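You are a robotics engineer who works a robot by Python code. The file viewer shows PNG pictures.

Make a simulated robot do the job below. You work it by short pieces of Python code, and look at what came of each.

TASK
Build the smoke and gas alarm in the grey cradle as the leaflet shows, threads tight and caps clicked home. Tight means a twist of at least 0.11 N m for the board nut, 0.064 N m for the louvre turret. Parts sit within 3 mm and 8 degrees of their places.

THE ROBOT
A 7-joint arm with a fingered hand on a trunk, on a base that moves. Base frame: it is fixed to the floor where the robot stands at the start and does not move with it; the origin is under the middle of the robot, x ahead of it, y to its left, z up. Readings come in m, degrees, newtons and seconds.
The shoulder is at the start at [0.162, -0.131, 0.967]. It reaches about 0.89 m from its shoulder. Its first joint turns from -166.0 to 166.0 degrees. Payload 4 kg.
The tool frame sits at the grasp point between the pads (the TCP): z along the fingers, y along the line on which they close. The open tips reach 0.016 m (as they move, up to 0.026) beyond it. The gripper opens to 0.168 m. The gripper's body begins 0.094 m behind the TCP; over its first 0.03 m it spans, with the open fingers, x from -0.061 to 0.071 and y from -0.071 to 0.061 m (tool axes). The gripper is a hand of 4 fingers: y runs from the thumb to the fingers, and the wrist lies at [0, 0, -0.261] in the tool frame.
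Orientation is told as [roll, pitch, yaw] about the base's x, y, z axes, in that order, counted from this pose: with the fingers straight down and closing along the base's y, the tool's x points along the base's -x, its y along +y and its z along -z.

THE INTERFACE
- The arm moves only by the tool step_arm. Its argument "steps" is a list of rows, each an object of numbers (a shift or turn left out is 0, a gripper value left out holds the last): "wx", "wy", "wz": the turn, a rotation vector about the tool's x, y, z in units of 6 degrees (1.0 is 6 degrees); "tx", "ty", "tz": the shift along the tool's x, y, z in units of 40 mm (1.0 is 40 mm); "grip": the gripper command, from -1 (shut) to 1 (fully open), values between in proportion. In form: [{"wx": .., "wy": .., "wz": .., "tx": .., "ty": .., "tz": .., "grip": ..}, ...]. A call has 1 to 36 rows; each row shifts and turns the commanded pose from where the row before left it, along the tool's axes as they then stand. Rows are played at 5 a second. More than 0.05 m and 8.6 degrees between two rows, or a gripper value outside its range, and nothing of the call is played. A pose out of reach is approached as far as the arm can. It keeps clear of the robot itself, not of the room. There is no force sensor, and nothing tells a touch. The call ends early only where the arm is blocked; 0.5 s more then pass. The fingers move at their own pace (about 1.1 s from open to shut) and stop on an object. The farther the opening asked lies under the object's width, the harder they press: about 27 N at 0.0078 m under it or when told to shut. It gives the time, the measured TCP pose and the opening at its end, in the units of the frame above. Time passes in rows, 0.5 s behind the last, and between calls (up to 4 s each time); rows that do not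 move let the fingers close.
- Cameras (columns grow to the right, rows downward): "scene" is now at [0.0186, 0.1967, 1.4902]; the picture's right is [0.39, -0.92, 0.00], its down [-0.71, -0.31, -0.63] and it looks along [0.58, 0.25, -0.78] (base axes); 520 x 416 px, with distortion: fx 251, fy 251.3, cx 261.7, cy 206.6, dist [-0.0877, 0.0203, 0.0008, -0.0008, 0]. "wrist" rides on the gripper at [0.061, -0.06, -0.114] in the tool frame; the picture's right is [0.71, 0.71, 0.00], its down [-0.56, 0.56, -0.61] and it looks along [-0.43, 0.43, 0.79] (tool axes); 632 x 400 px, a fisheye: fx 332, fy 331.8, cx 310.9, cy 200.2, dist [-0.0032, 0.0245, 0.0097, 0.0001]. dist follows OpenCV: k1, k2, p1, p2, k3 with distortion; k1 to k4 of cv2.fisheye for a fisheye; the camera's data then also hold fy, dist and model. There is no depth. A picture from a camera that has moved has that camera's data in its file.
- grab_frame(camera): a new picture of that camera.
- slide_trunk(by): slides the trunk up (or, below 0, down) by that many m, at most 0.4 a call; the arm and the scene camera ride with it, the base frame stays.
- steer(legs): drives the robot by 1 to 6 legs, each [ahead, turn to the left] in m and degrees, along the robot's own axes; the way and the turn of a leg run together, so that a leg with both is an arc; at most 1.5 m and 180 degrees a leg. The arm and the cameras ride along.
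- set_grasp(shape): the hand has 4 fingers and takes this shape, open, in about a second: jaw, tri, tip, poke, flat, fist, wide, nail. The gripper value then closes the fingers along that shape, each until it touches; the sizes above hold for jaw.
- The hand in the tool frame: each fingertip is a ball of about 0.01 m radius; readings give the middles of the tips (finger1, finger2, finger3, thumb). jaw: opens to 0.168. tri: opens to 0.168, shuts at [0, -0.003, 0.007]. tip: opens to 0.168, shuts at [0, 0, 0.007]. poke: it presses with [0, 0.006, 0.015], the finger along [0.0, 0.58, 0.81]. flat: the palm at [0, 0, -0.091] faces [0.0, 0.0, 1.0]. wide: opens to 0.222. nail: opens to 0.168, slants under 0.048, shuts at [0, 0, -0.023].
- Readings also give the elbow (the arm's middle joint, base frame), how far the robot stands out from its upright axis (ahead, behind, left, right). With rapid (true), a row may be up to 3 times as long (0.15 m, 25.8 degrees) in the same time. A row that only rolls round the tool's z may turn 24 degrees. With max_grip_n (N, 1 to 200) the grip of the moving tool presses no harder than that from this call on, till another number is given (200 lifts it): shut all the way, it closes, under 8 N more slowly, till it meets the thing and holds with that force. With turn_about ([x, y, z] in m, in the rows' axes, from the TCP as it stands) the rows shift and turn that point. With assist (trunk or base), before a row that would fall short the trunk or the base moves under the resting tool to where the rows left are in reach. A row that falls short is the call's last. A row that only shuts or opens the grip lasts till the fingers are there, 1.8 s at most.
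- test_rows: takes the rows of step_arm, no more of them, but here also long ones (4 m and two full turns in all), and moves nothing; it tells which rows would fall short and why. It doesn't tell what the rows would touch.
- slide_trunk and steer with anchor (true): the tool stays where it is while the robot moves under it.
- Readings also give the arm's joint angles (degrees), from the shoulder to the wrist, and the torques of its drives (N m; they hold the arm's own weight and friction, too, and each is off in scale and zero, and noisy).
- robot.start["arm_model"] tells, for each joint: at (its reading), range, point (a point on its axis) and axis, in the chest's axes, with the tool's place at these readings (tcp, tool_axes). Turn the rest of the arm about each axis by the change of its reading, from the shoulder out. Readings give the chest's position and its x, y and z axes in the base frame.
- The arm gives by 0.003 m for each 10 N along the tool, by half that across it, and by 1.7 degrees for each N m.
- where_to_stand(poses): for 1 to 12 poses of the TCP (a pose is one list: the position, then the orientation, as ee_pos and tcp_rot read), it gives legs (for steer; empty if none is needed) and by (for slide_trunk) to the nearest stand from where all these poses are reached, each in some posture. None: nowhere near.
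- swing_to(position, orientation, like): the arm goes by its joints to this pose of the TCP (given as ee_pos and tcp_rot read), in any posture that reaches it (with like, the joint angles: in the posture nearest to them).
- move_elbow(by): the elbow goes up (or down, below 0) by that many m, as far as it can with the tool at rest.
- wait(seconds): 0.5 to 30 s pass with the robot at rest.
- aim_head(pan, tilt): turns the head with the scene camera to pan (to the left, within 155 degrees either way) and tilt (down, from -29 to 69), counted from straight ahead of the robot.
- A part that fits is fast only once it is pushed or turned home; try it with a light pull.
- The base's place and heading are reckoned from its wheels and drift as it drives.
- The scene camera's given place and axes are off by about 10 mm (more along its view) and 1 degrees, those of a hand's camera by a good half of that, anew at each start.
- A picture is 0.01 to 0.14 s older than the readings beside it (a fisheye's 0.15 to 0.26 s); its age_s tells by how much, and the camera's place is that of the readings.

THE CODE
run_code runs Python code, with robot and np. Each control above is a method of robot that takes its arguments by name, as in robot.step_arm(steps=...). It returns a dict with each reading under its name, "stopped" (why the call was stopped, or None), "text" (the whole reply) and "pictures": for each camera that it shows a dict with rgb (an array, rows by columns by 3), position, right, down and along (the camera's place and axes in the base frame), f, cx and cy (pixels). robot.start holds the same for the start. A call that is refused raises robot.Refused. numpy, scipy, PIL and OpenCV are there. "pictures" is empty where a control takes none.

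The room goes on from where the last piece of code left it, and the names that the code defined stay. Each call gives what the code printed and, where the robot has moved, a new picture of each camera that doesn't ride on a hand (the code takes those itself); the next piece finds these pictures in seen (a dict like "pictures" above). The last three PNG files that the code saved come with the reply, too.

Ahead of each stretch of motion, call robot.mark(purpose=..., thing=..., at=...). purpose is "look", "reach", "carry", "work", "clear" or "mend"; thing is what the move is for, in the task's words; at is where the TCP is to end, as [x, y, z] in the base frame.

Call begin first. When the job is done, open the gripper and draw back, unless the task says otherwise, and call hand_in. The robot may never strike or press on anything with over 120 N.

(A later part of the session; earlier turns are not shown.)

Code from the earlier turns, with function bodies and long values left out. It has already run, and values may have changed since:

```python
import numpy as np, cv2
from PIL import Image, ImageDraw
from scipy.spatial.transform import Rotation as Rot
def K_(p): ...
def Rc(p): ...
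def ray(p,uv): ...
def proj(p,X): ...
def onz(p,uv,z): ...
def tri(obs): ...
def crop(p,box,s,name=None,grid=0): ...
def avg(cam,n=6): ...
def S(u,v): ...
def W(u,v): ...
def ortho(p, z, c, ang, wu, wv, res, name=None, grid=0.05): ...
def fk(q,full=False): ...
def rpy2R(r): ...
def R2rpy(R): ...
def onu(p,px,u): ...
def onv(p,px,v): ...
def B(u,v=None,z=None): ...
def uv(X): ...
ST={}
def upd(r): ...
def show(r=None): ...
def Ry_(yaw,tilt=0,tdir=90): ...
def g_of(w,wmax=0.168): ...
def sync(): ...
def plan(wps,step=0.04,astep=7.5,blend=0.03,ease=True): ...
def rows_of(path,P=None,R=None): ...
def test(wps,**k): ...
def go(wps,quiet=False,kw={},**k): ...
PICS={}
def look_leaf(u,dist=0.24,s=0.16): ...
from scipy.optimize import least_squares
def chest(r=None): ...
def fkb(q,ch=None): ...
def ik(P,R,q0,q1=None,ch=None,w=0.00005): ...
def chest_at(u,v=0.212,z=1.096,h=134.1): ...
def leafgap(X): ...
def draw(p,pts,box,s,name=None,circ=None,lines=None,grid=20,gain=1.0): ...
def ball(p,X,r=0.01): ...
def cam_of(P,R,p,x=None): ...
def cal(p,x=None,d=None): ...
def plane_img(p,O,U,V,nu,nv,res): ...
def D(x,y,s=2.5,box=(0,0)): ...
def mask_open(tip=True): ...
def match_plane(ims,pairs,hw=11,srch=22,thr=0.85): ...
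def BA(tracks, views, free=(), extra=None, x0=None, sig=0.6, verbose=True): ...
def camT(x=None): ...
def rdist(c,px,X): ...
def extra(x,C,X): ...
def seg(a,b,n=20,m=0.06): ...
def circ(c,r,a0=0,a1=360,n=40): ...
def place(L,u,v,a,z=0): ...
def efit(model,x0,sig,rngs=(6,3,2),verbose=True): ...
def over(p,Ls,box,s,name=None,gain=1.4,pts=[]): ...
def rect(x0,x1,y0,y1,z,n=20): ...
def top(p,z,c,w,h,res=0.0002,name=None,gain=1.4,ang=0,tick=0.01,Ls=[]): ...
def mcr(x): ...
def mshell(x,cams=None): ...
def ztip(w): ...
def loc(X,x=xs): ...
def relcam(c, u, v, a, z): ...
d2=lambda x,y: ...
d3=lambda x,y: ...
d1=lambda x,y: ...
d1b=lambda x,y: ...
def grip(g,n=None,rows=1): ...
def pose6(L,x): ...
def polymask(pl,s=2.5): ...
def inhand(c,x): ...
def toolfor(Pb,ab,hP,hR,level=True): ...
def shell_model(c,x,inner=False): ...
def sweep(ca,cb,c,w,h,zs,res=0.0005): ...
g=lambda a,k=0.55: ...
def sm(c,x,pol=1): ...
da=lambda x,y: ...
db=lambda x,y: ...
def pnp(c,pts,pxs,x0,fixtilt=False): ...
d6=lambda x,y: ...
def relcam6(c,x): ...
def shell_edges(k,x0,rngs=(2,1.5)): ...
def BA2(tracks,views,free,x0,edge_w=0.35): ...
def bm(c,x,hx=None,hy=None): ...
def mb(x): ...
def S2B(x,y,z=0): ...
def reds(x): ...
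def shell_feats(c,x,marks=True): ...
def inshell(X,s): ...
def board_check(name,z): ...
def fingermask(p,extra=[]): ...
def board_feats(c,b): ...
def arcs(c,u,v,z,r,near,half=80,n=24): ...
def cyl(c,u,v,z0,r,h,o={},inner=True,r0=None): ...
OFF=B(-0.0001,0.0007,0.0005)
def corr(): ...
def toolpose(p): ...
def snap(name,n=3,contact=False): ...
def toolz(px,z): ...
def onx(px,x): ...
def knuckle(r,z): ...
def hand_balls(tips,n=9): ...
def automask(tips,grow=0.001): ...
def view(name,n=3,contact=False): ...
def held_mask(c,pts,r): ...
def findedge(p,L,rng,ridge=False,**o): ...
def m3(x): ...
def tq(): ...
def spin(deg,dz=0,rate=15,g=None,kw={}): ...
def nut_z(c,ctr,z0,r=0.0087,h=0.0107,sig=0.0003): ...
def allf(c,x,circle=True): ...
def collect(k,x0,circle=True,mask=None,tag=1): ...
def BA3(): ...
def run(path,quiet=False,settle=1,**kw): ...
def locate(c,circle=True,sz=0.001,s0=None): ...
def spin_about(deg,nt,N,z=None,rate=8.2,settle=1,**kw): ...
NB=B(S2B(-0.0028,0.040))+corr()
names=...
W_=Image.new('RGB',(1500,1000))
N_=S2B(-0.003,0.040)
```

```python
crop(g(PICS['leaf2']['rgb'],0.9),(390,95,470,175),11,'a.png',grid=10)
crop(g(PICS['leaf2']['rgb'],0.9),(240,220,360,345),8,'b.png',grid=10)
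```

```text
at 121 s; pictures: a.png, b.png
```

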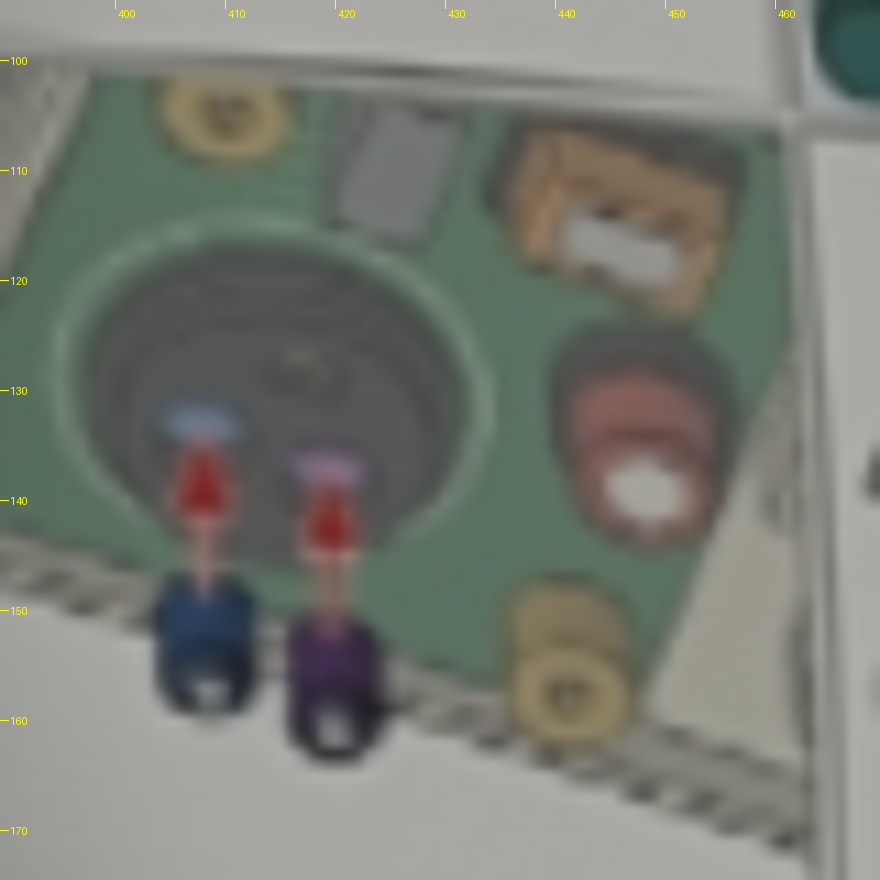

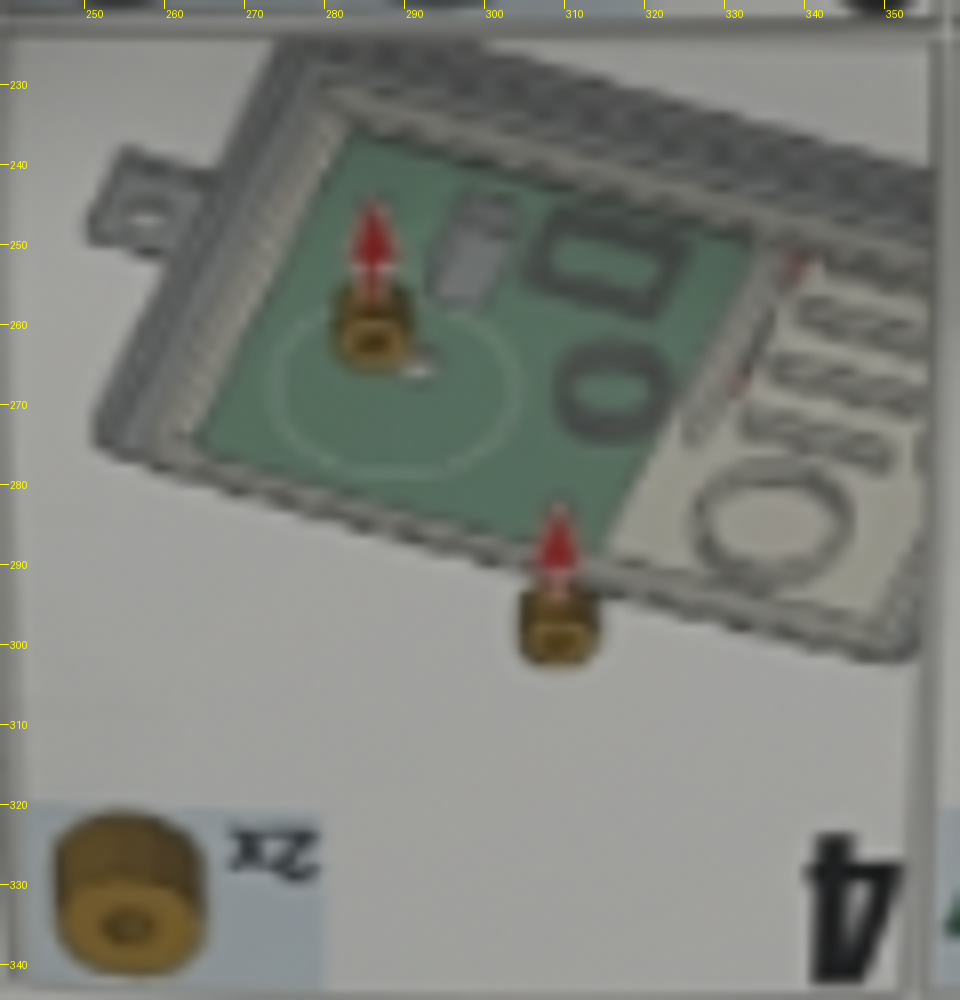

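```python
from scipy.ndimage import gaussian_filter
def bore_fit(c,ctr,z,rs=0.0021,rb=0.00285,R=0.0042,d0=0.0035,show_=False):
    q0=proj(c,B(ctr[0],ctr[1],z));x0,y0=int(round(q0[0])),int(round(q0[1]));n=12;ss=4
    xs=(np.arange((2*n+1)*ss)+.5)/ss-.5+x0-n;ys=(np.arange((2*n+1)*ss)+.5)/ss-.5+y0-n
    PX=np.stack(np.meshgrid(xs,ys),-1).reshape(-1,2);dr=uv(ray(c,PX));o=uv(c['position'])
    X=(o+dr*((z-o[2])/dr[:,2])[:,None])[:,:2];sl=-dr[:,:2]/dr[:,2:]
    I=c['rgb'][y0-n:y0+n+1,x0-n:x0+n+1].reshape(-1,3)
    sh=((2*n+1)*ss,)*2
    dn=lambda a,s:gaussian_filter(a.reshape(sh),s*ss).reshape(2*n+1,ss,2*n+1,ss).mean((1,3)).ravel()
    Xd=np.c_[dn(X[:,0],0.01),dn(X[:,1],0.01)]
    sg=lambda t:1/(1+np.exp(np.clip(t/0.00005,-50,50)))
    def mod(p,w):
        C=np.array(ctr[:2])+p[:2]*1e-3
        a=sg(np.linalg.norm(X-C,axis=1)-rb);b=a*sg(np.linalg.norm(X+sl*p[2]*1e-3-C,axis=1)-rs)
        A=np.c_[dn(1-a,p[3]),dn(a-b,p[3]),dn(b,p[3])]
        k=np.linalg.lstsq(A[w],I[w],rcond=None)[0];return A@k,k
    p=np.array([0,0,d0*1000,0.7])
    for it in range(3):
        w=np.linalg.norm(Xd-np.array(ctr[:2])-p[:2]*1e-3,axis=1)<R
        s=least_squares(lambda p:np.r_[(mod(p,w)[0]-I)[w].ravel(),(p[3]-0.7)*100],p,loss='soft_l1',f_scale=3,diff_step=None,x_scale=0.3);p=s.x
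    M,k=mod(p,w)
    return p,k,np.std((M-I)[w]),M.reshape(2*n+1,2*n+1,3),I.reshape(2*n+1,2*n+1,3)
names=['nut1t2','nut1u0','nut1u1','nut1u2','nut1v','nut1w','nut1x','nut1y0','nut1y1','nut1y2','nut1y3','nut1z0','nut1z1','nut1A','nut1B']
px0={'nut1t2':(322,190),'nut1u0':(322,191),'nut1u1':(322,190),'nut1u2':(322,191),'nut1v':(319,185),'nut1w':(322,185),'nut1x':(322,185),'nut1y0':(327,187.5),'nut1y1':(327,187.5),'nut1y2':(327,187.5),'nut1y3':(327,187.5),'nut1z0':(327,187),'nut1z1':(327,187),'nut1A':(322,183),'nut1B':(322,183)}
W_=Image.new('RGB',(1600,800))
for i,n in enumerate(names):
    c=cal(n);ctr=uv(onz(c,px0[n],0.883))
    p,k,e,M,I=bore_fit(c,ctr,0.883)
    print(n,PICS[n]['r']['joint angles'][6],np.round(p,2),np.round(k[2]),round(e,1))
    W_.paste(crop(g(I),(0,0,25,25),8),((i%8)*200,(i//8)*400));W_.paste(crop(g(M),(0,0,25,25),8),((i%8)*200,(i//8)*400+200))
W_.save('a.png')
```

```text
nut1t2 33.6 [0.14 0.01 1.69 0.7 ] [16. 14.  2.] 2.7
nut1u0 78.6 [-0.06  0.58  4.33  0.7 ] [25. 25. 23.] 4.3
nut1u1 123.8 [ 1.61  2.89 -3.01  0.7 ] [20. 15.  2.] 10.0
nut1u2 165.6 [-0.07  0.24  5.73  0.59] [ 3. -0. -7.] 14.6
nut1v 165.7 [-3.8   3.09  7.07  0.7 ] [-417. -284.   43.] 8.3
nut1w -146.2 [ 0.15 -0.07 -0.18  0.59] [18. 14.  1.] 4.6
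nut1x -146.2 [ 0.29 -0.11  4.12  0.68] [26. 23. 17.] 5.3
nut1y0 -101.0 [-0.6  -0.3   3.76  0.7 ] [28. 24. 17.] 4.5
nut1y1 -56.4 [-0.08  0.32  4.07  0.73] [31. 30. 27.] 2.5
nut1y2 -11.5 [-0.29  0.22  3.3   0.7 ] [27. 27. 21.] 6.0
nut1y3 34.0 [ 0.22 -0.07  3.7   0.83] [31. 32. 31.] 2.5
nut1z0 99.0 [-1.1  -1.78  6.47  0.71] [43. 52. 39.] 4.8
nut1z1 164.2 [-0.51 -0.24  4.56  0.84] [44. 48. 52.] 11.0
nut1A 163.8 [-0.47 -0.17  3.66  0.6 ] [46. 46. 45.] 13.0
nut1B 163.8 [-0.47 -0.18  3.67  0.6 ] [46. 47. 46.] 13.2
at 121 s; pictures: a.png
```

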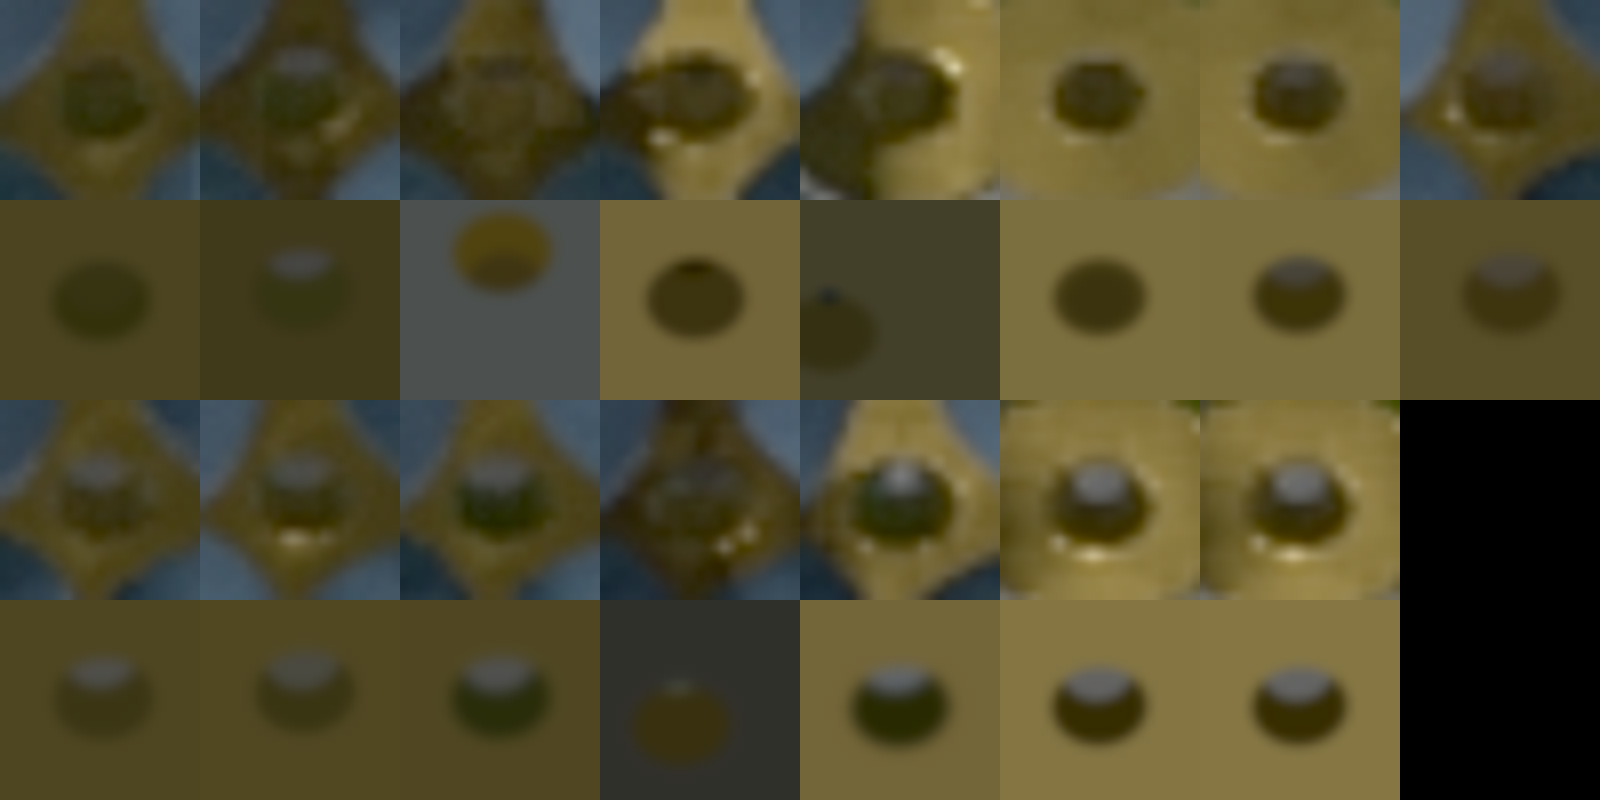

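```python
robot.mark(purpose='work',thing='board nut',at=[float(a) for a in ST['cP']])
spin(-307.5,rate=24)
c=view('nut1C',4)
x=nut_z(c,N_,0.8825,sig=0.002)
s=locate(c)
print('shell',s,'nut in shell',inshell(x,s),'nut in tool',c['tR'].T@(B(x)-c['tP']),'cP',uv(ST['cP']),'tP',uv(c['tP']),'NB',uv(np.r_[NB[:2],0]),'OFF',uv(OFF))
over(c,[circ(x,0.0087),circ(np.array(x)-[0,0,0.0107],0.0087)],(280,140,370,230),9,'a.png',gain=1.6)
```

```text
q7 -143.4 z 0.8947 err [-0.7  1.6  0.2] lag 0.0 tq [0.11, -0.36, -8.78, -4.12, 0.07, -0.02, -0.02] w 0.0318 
fit [0.2996 0.5378 0.8828] n 50 med 0.14 inl 1.0
fit [ 0.3029  0.4984 -0.7145  0.8706] n 19 med 0.41 inl 0.68
shell [ 0.3029  0.4984 -0.7145  0.8706] nut in shell [-0.0038  0.0394  0.0122] nut in tool [0.0012 0.0008 0.0123] cP [0.3005 0.5379 0.8945] tP [0.3001 0.5392 0.8951] NB [0.3005 0.5379 0.    ] OFF [-0.0001  0.0007  0.0005]
at 124 s; pictures: scene, a.png
```

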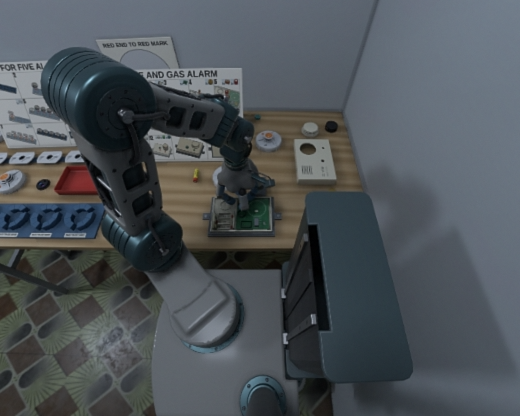

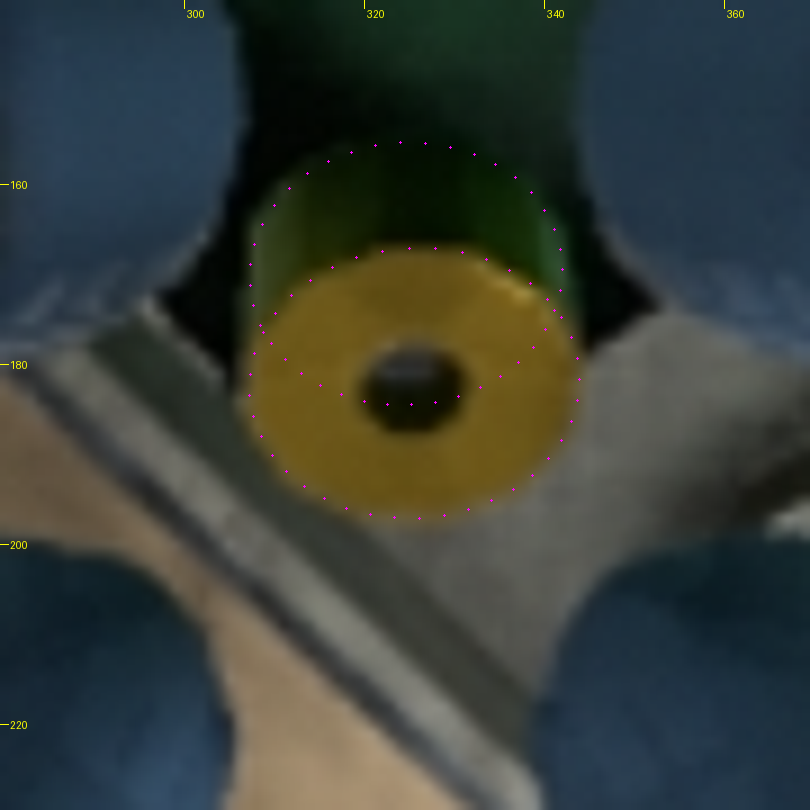

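```python
P=ST['cP']+ST['cR']@np.array([0.0007,0.0005,0]);P[2]=0.8885
go([dict(P=P,g=g_of(0.022),step=0.004)],quiet=True)
c=view('nut1D',3,True);print(ST['r']['fingertips'],uv(ST['P']))
grip(-1,20)
c2=view('nut1E',3,True)
W_=Image.new('RGB',(1260,630))
W_.paste(crop(g(c['rgb'],0.7),(280,145,370,235),7,grid=10),(0,0));W_.paste(crop(g(c2['rgb'],0.7),(280,145,370,235),7,grid=10),(630,0));W_.save('a.png')
```

```text
err uvz mm [-0.2 -0.2 -0.3] deg [ 0.14  0.24 -0.2 ]
[[0.0205, -0.0003, 0.0056], [0.001, 0.0198, 0.007], [-0.0177, 0.0004, 0.0059], [0.0, -0.0203, 0.0069]] [0.3    0.5368 0.8882]
t 126.2 uvz [0.2999 0.5397 0.8903] rot [0.1, -0.3, 59.3] w 0.0123 jaw stop None
  q [47.7, 80.7, 6.3, 135.4, -0.5, 38.1, -143.3] tq [0.77, -0.07, -7.57, -3.32, 0.67, 0.33, 0.08] chestz 1.097 base [0.299  0.2005] 134.1
  tips [[0.0148, 0.0004, 0.0057], [-0.0005, 0.0148, 0.0069], [-0.0143, 0.0008, 0.0072], [-0.0003, -0.0159, 0.0065]]
at 126 s; pictures: scene, a.png
```

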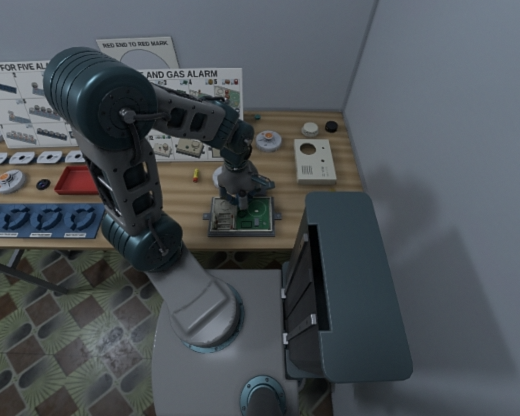

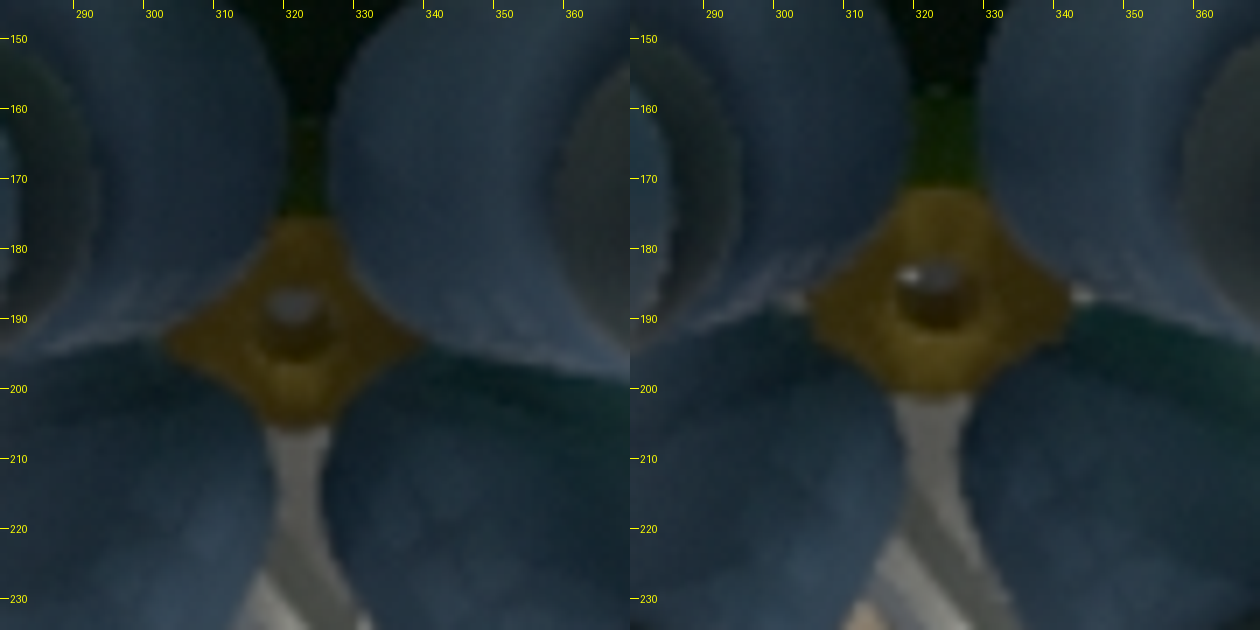

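```python
r=robot.grab_frame(camera='wrist');print(r['text']);print(r['pictures']['wrist'].get('age_s'))
c2=view('nut1F',3,True)
c=cal('nut1E')
W_=Image.new('RGB',(1260,630))
W_.paste(crop(g(c['rgb'],0.7),(230,95,410,275),3.5,grid=10),(0,0));W_.paste(crop(g(c2['rgb'],0.7),(230,95,410,275),3.5,grid=10),(630,0));W_.save('a.png')
```

```text
taken
0.258
at 126 s; pictures: a.png
```

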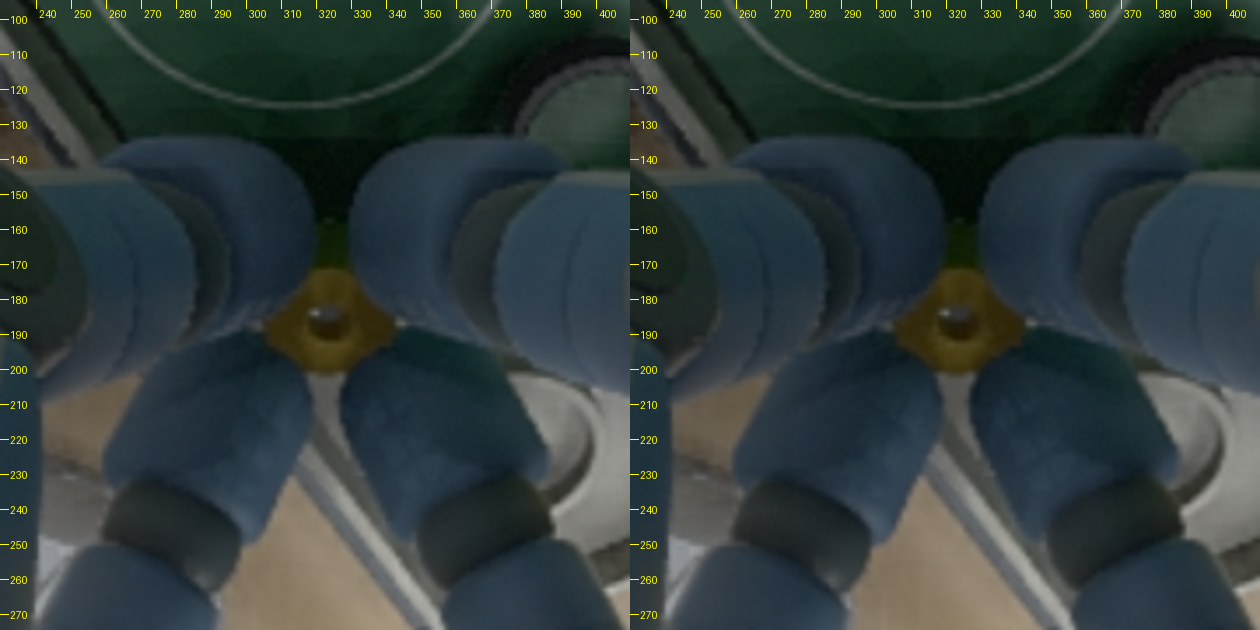

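```python
upd(robot.wait(seconds=0.5));show();print(ST['r']['fingertips'],uv(ST['cP']))
c2=view('nut1F',3,True)
W_=Image.new('RGB',(1260,630))
W_.paste(crop(g(PICS['nut1D']['rgb'],0.7),(230,95,410,275),3.5,grid=10),(0,0));W_.paste(crop(g(c2['rgb'],0.7),(230,95,410,275),3.5,grid=10),(630,0));W_.save('a.png')
```

```text
t 126.7 uvz [0.2999 0.5397 0.89  ] rot [0.3, -0.3, 59.2] w 0.0121 jaw stop None
  q [47.7, 80.6, 6.5, 135.3, -0.4, 38.2, -143.3] tq [0.35, 0.3, -7.24, -3.01, 0.57, 0.39, 0.01] chestz 1.0971 base [0.299  0.2005] 134.1
[[0.0148, 0.0004, 0.0057], [-0.0005, 0.0148, 0.0069], [-0.0141, -0.0001, 0.0073], [-0.0003, -0.0159, 0.0065]] [0.3002 0.5371 0.8885]
at 127 s; pictures: scene, a.png
```

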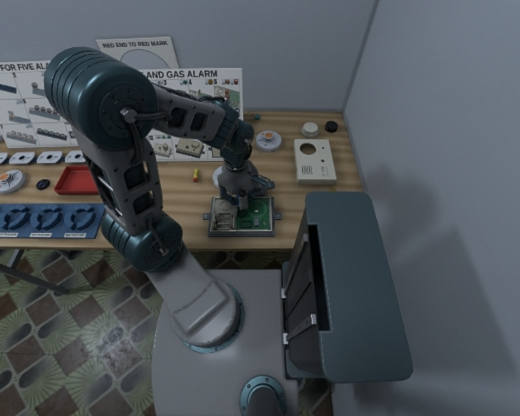

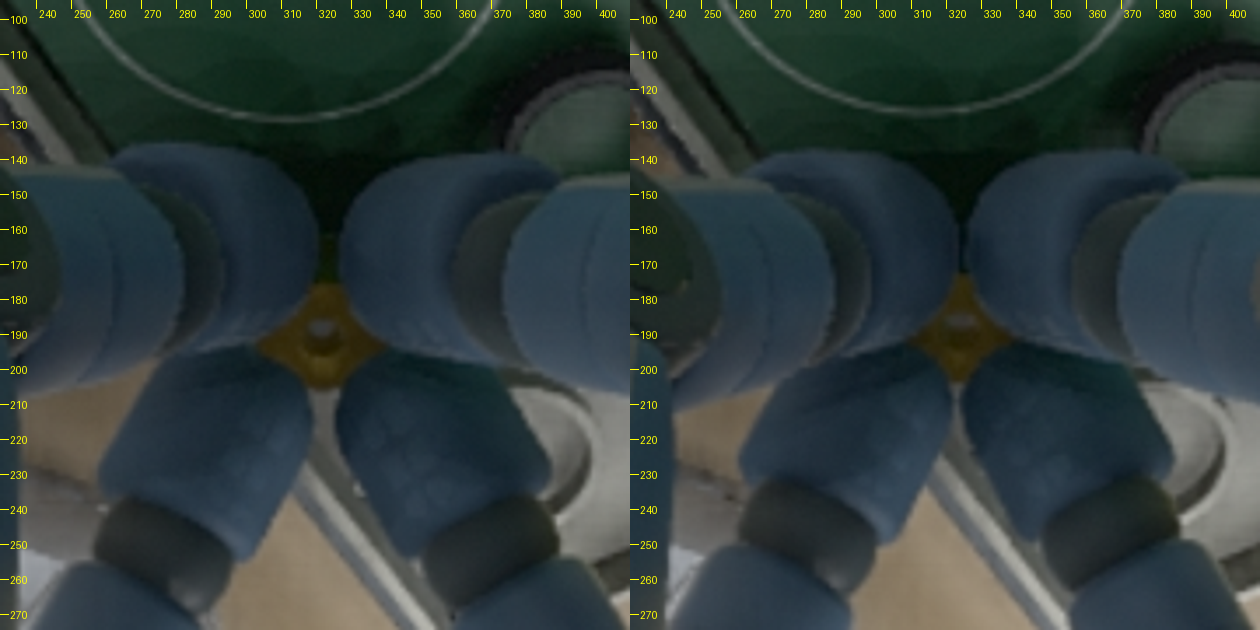

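```python
P=B(0.3002,0.5382,0.8880)
run([(P,ST['cR']@Rot.from_euler('z',7.5,degrees=True).as_matrix(),-1)],quiet=True,settle=0)
spin(300,rate=15)
c=view('nut1G',3,True);print(ST['r']['fingertips'])
go([dict(g=g_of(0.03)),dict(P=B(0.3005,0.5379,0.8945),g=g_of(0.033),step=0.005)],quiet=True,kw=dict(settle=2))
c2=view('nut1H',5);show()
x=nut_z(c2,N_,0.8825,sig=0.002);s=locate(c2);print(inshell(x,s))
cb=cal('nut1B');cb['mask']=automask(PICS['nut1B']['tips']);xb=nut_z(cb,N_,0.8825,sig=0.002);sb=locate(cb);print(inshell(xb,sb))
W_=Image.new('RGB',(1620,630))
for i,n in enumerate(['nut1B','nut1H','nut1G']): W_.paste(crop(g(PICS[n]['rgb'],0.7),(292,145,352,215),9,grid=10),(i*540,0))
W_.save('a.png')
```

```text
err uvz mm [-0.2  1.7  1.9] deg [-0.15  0.38 -0.1 ]
q7 163.9 z 0.8889 err [-1.4 -0.2  0.9] lag -0.1 tq [0.05, 0.59, -9.91, -4.54, 0.2, -0.39, 0.02] w 0.0116 
[[0.0148, 0.0004, 0.0057], [-0.0006, 0.0145, 0.0071], [-0.0137, -0.0001, 0.0059], [-0.0003, -0.0159, 0.0065]]
  err uvz mm [1.  0.1 0.2] deg [-0.18  0.08  0.  ]
t 133.2 uvz [0.3015 0.538  0.8947] rot [0.2, 0.0, 112.0] w 0.0338 jaw stop None
  q [41.6, 86.9, 9.0, 130.5, 0.0, 40.6, 163.7] tq [0.35, -0.15, -9.26, -4.28, 0.05, -0.03, -0.03] chestz 1.0971 base [0.299  0.2005] 134.1
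fit [0.2997 0.5382 0.8817] n 49 med 0.14 inl 1.0
fit [ 0.3026  0.4985 -0.7569  0.8721] n 139 med 0.2 inl 0.95
[-0.0034  0.0397  0.0096]
fit [0.2995 0.5387 0.8822] n 45 med 0.19 inl 1.0
fit [ 0.3025  0.4991 -0.7214  0.8722] n 138 med 0.17 inl 0.91
[-0.0035  0.0395  0.0099]
at 133 s; pictures: scene, a.png
```

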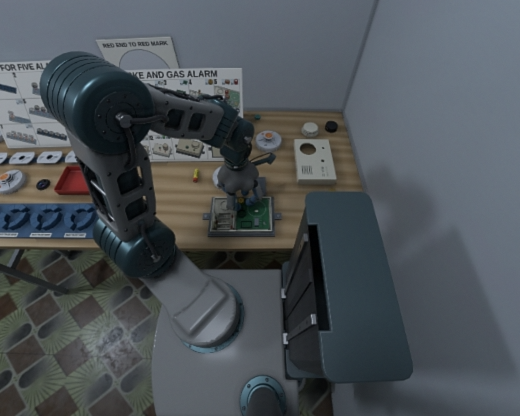

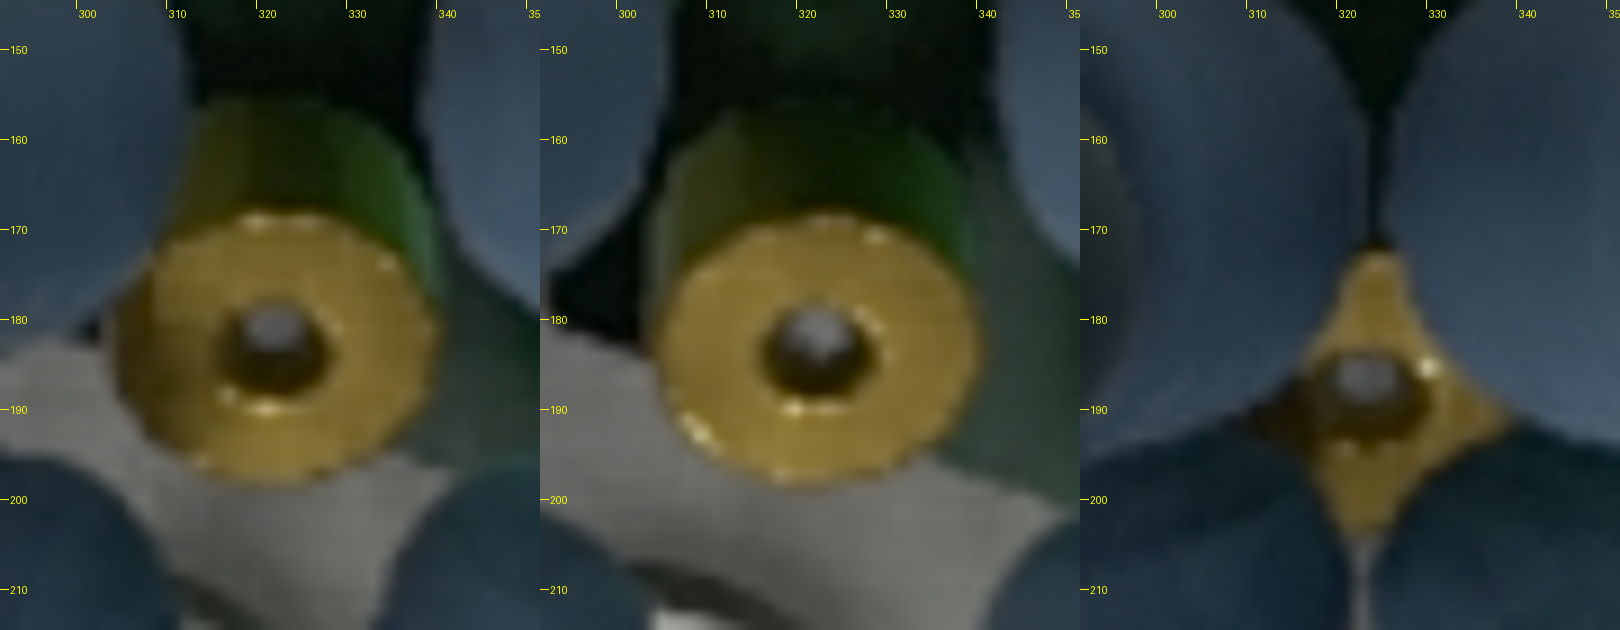

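```python
def q7(): return ST['r']['joint angles'][6]
def stroke(N,zg,zh,name,n=20,rate=22,wopen=0.028,lo=-160,hi=163):
    spin(lo-q7(),rate=24)
    go([dict(P=B(N[0],N[1],zg),g=g_of(0.024),step=0.005)],quiet=True,kw=dict(settle=0))
    r=upd(robot.step_arm(steps=[dict(grip=-1.)],max_grip_n=n));ST['g']=-1;print(' grip',uv(ST['P']),r['fingertips'])
    spin(hi-q7(),rate=rate);print(' ',uv(ST['P']),ST['r']['fingertips'])
    view(name+'g',3,True)
    go([dict(g=g_of(wopen-0.002)),dict(P=B(N[0],N[1],zh),g=g_of(wopen),step=0.005)],quiet=True,kw=dict(settle=1))
    return view(name,5)
c2=stroke((0.3002,0.5382),0.8878,0.8935,'nut1I',wopen=0.033)
x=nut_z(c2,N_,0.8825,sig=0.002);s=locate(c2);print(inshell(x,s))
W_=Image.new('RGB',(1620,630))
for i,n in enumerate(['nut1H','nut1I','nut1Ig']): W_.paste(crop(g(PICS[n]['rgb'],0.7),(292,145,352,215),9,grid=10),(i*540,0))
W_.save('a.png')
```

```text
q7 -159.7 z 0.8933 err [-0.1 -0.1 -1.2] lag 0.3 tq [0.52, 0.41, -8.45, -4.02, -0.03, -0.06, 0.01] w 0.0338 
  err uvz mm [0.2 0.6 3.7] deg [ 0.04  0.14 -0.1 ]
 grip [0.3006 0.5393 0.8892] [[0.0207, -0.0001, 0.0057], [-0.0004, 0.0213, 0.0061], [-0.0214, -0.0003, 0.0063], [0.0, -0.0165, 0.0075]]
q7 162.8 z 0.8915 err [2.8 2.  3.7] lag 0.1 tq [-0.35, -0.2, -6.0, -1.82, 0.12, 0.05, 0.06] w 0.017 
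  [0.303  0.5402 0.8915] [[0.0119, 0.0, 0.0034], [0.0001, 0.0173, 0.0047], [-0.0151, 0.0, 0.0052], [-0.0004, -0.0128, 0.0048]]
  err uvz mm [0.6 0.8 1. ] deg [ 0.28 -0.11 -0.  ]
fit [0.2998 0.5383 0.8819] n 48 med 0.16 inl 1.0
fit [ 0.3028  0.4986 -0.7522  0.8729] n 139 med 0.17 inl 0.95
[-0.0035  0.0397  0.009 ]
at 143 s; pictures: scene, a.png
```

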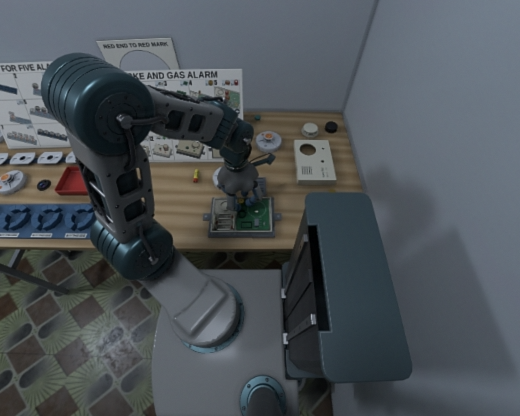

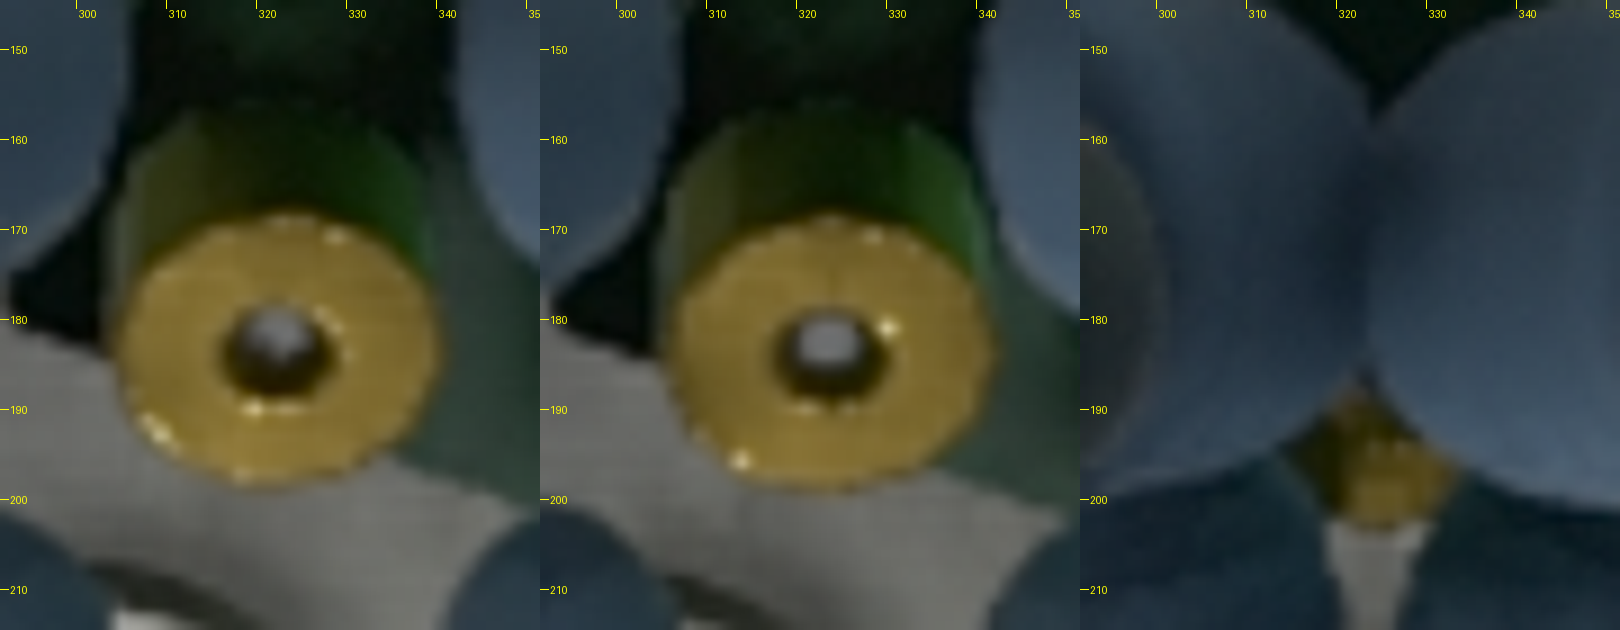

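```python
def stroke(N,zg,zp,zh,name,n=16,rate=20,wopen=0.033,lo=-162,hi=163,rel=True):
    spin(lo-q7(),rate=24)
    go([dict(P=B(N[0],N[1],zg),g=g_of(0.024),step=0.005)],quiet=True,kw=dict(settle=0))
    r=upd(robot.step_arm(steps=[dict(grip=-1.),dict(tz=(zg-zp)/0.08),dict(tz=(zg-zp)/0.08)],max_grip_n=n));ST['g']=-1;ST['cP']=ST['cP']+ST['cR'][:,2]*(zg-zp)
    print(' grip',uv(ST['P']),r['fingertips'],r['joint torques'])
    spin(hi-q7(),rate=rate);print(' ',uv(ST['P']),ST['r']['fingertips'])
    view(name+'g',3,True)
    if not rel: return
    go([dict(P=B(N[0],N[1],zg+0.002),g=g_of(wopen-0.002),step=0.005),dict(P=B(N[0],N[1],zh),g=g_of(wopen),step=0.005)],quiet=True,kw=dict(settle=2))
    return view(name,5)
stroke((0.3002,0.5384),0.8880,0.8845,0.8935,'nut1J',rel=False)
crop(g(PICS['nut1Jg']['rgb'],0.7),(272,135,372,235),7,'a.png',grid=10)
```

```text
q7 -162.1 z 0.895 err [0.6 1.3 1.5] lag 0.3 tq [-0.14, 0.31, -9.39, -3.91, -0.01, -0.11, 0.02] w 0.0335 
  err uvz mm [-0.3  0.2  1.1] deg [0.06 0.28 0.  ]
 grip [0.2997 0.5387 0.8883] [[0.0173, 0.0003, 0.0039], [0.0003, 0.0153, 0.0041], [-0.0149, -0.0001, 0.0025], [0.0003, -0.0177, 0.0033]] [0.37, -0.34, -8.23, -4.13, -0.14, -0.79, 0.02]
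q7 162.8 z 0.8923 err [0.5 0.9 7.8] lag 0.2 tq [0.82, -0.16, -4.11, -2.4, -0.33, -1.0, 0.05] w 0.0219 
  [0.3007 0.5393 0.8923] [[0.0097, 0.0009, 0.0015], [-0.0002, 0.0117, 0.0016], [-0.0099, -0.0004, 0.002], [0.0, -0.0118, 0.0019]]
at 158 s; pictures: scene, a.png
```

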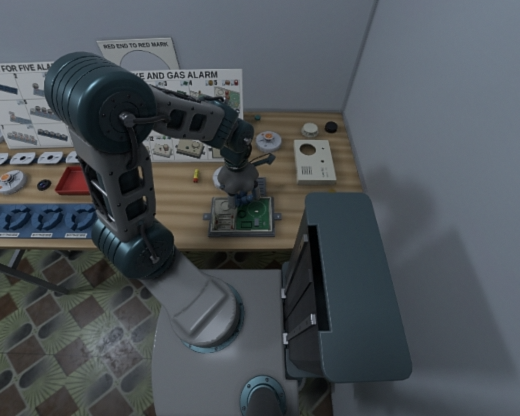

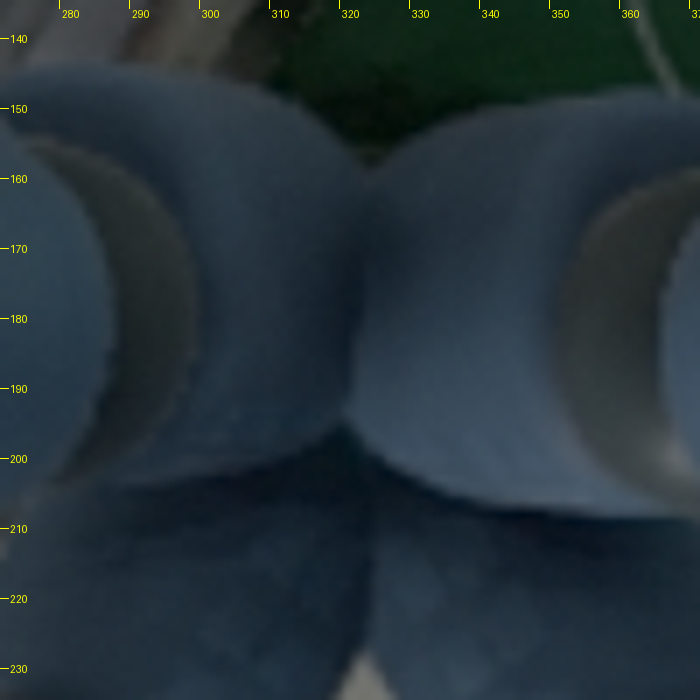

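```python
go([dict(P=B(0.3002,0.5384,0.8940),g=-0.9,step=0.006),dict(P=B(0.3002,0.5382,0.8945),g=g_of(0.033),step=0.005)],quiet=True,kw=dict(settle=3))
c2=view('nut1J',5);show()
x=nut_z(c2,N_,0.8815,sig=0.002);s=locate(c2);print(inshell(x,s))
W_=Image.new('RGB',(1620,630))
for i,n in enumerate(['nut1H','nut1I','nut1J']): W_.paste(crop(g(PICS[n]['rgb'],0.7),(292,145,352,215),9,grid=10),(i*540,0))
W_.save('a.png')
crop(g(c2['rgb'],0.8),(0,0,632,400),2,'b.png',grid=50)
```

```text
err uvz mm [0.7 2.5 0. ] deg [-0.13 -0.05 -0.1 ]
t 159.4 uvz [0.3009 0.5407 0.8945] rot [0.1, 0.1, 112.8] w 0.0323 jaw stop None
  q [40.5, 87.7, 10.0, 129.7, 0.1, 40.4, 162.9] tq [0.45, -0.06, -9.61, -4.29, 0.03, -0.07, -0.03] chestz 1.0994 base [0.299  0.2005] 134.1
fit [0.2996 0.5381 0.8806] n 48 med 0.14 inl 1.0
fit [ 0.3024  0.4983 -0.7888  0.8713] n 141 med 0.16 inl 0.94
[-0.0034  0.0397  0.0093]
at 159 s; pictures: scene, a.png, b.png
```

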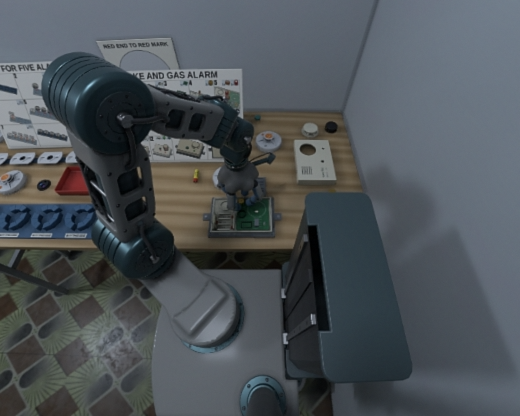

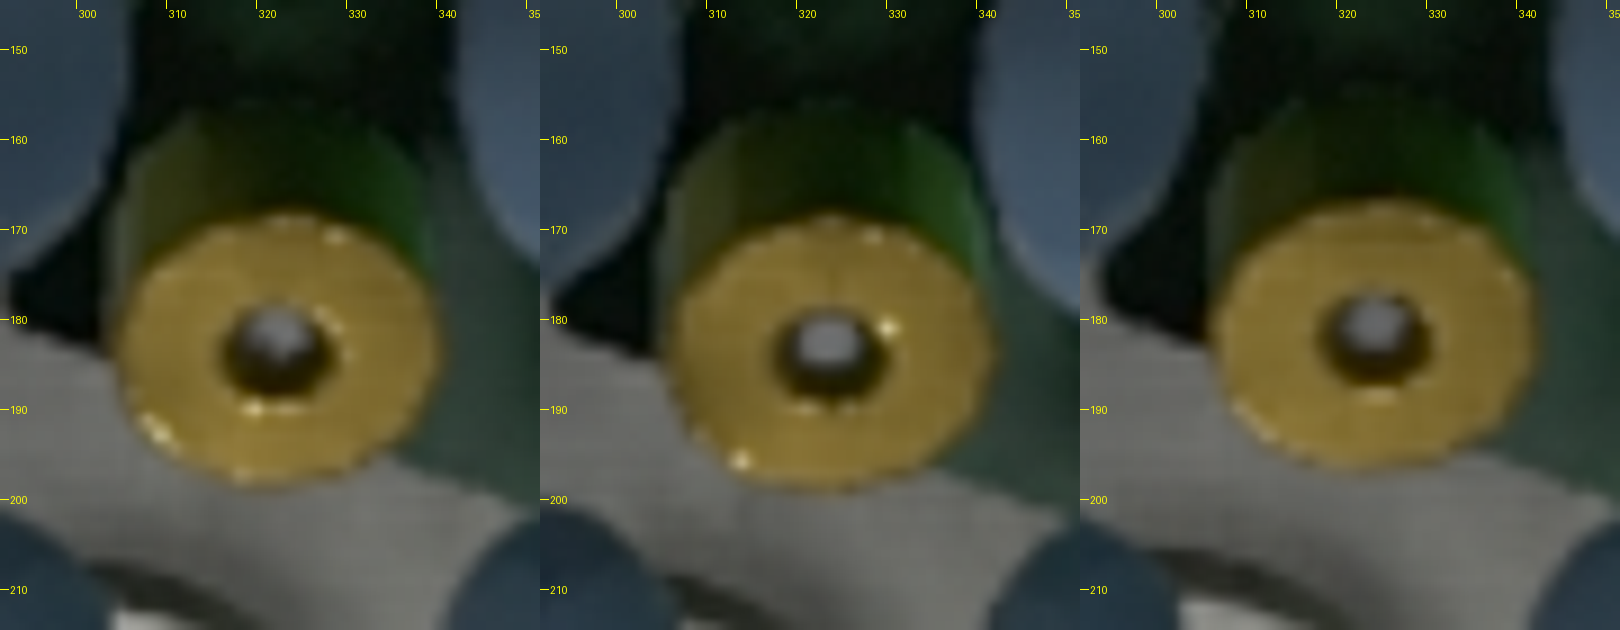

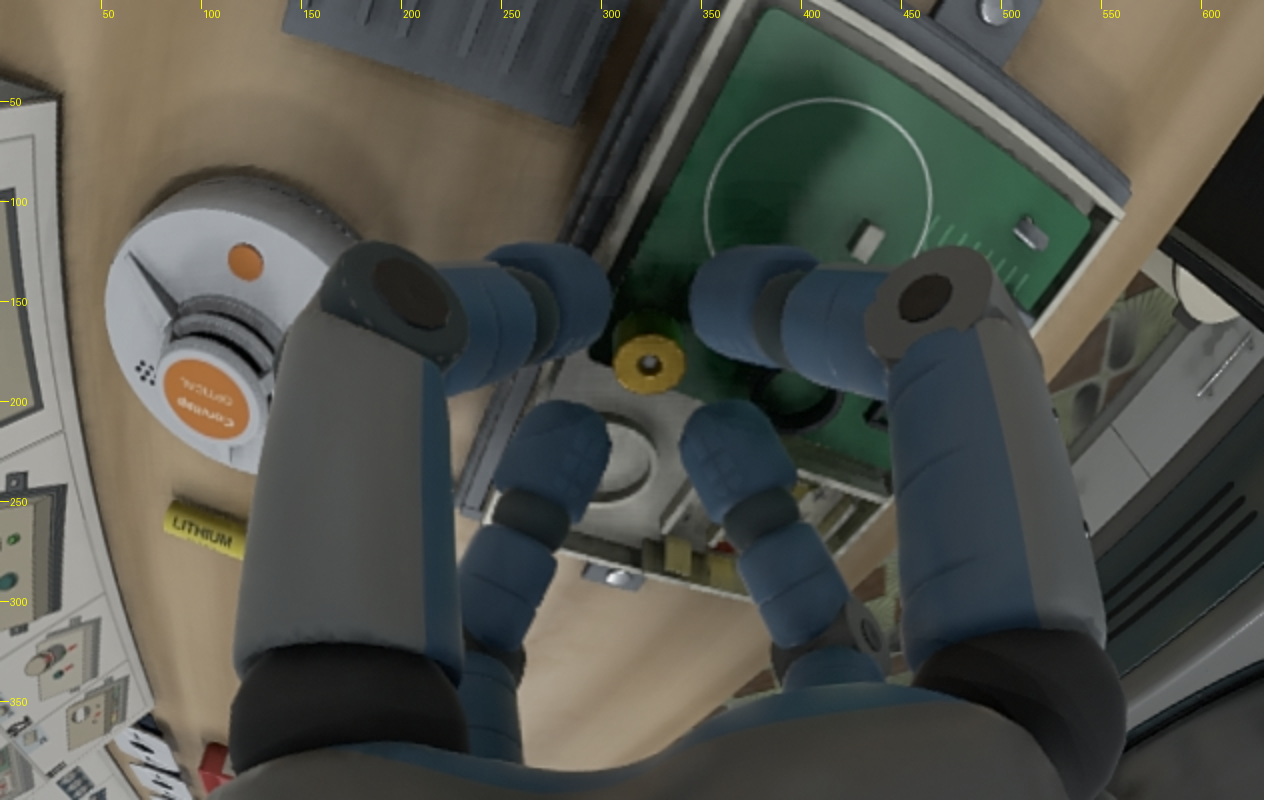

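```python
spin(84-q7(),rate=20)
c0=view('nut1K',4)
go([dict(P=B(0.3000,0.5378,0.8872),g=g_of(0.024),step=0.005)],quiet=True,kw=dict(settle=0))
r=upd(robot.step_arm(steps=[dict(grip=-1.),dict(tz=0.025),dict(tz=0.025)],max_grip_n=25));ST['g']=-1;ST['cP']=ST['cP']+ST['cR'][:,2]*0.002
print(' grip',uv(ST['P']),r['fingertips'],r['joint torques'])
for k in range(3):
    spin(8,rate=2.7);print(uv(ST['P']),ST['r']['fingertips'])
c1=view('nut1L',3,True)
W_=Image.new('RGB',(1080,630))
for i,n in enumerate(['nut1K','nut1L']): W_.paste(crop(g(PICS[n]['rgb'],0.7),(292,145,352,215),9,grid=10),(i*540,0))
W_.save('a.png')
```

```text
q7 83.8 z 0.8937 err [ 0.1  0.3 -0.8] lag 0.2 tq [0.39, -0.06, -9.23, -4.38, -0.05, -0.04, 0.03] w 0.0323 
  err uvz mm [-0.8  0.7  0.7] deg [-0.03 -0.22 -0.  ]
 grip [0.3015 0.5421 0.8903] [[0.0141, -0.0001, 0.0072], [-0.0003, 0.019, 0.007], [-0.0207, 0.0001, 0.0071], [0.0004, -0.0162, 0.0073]] [-0.07, 0.86, -5.12, 0.06, 0.54, 1.19, -0.02]
q7 91.7 z 0.8925 err [2.4 2.4 7.3] lag 0.2 tq [0.16, 0.21, -2.94, 1.13, 0.51, 1.2, 0.12] w 0.0144 
[0.3024 0.5402 0.8925] [[0.0082, 0.0002, 0.0061], [0.0002, 0.0093, 0.0024], [-0.0127, 0.0002, 0.0033], [0.0003, -0.0093, 0.0015]]
q7 99.8 z 0.8927 err [1.5 2.4 7.5] lag 0.1 tq [-0.14, -0.14, -3.28, 0.8, 0.1, 0.55, 0.24] w 0.0142 
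[0.3015 0.5402 0.8927] [[0.007, -0.0002, 0.0034], [0.0004, 0.0095, 0.0022], [-0.0127, 0.0002, 0.0033], [0.0003, -0.0091, 0.0036]]
q7 107.7 z 0.8929 err [1.4 2.3 7.7] lag 0.4 tq [-0.03, 0.12, -1.79, 0.97, 0.13, 0.61, 0.25] w 0.0146 
[0.3014 0.5401 0.8929] [[0.0064, 0.0002, 0.0037], [0.0005, 0.0099, 0.0033], [-0.0127, 0.0002, 0.0033], [0.0003, -0.0091, 0.0036]]
at 166 s; pictures: scene, a.png
```

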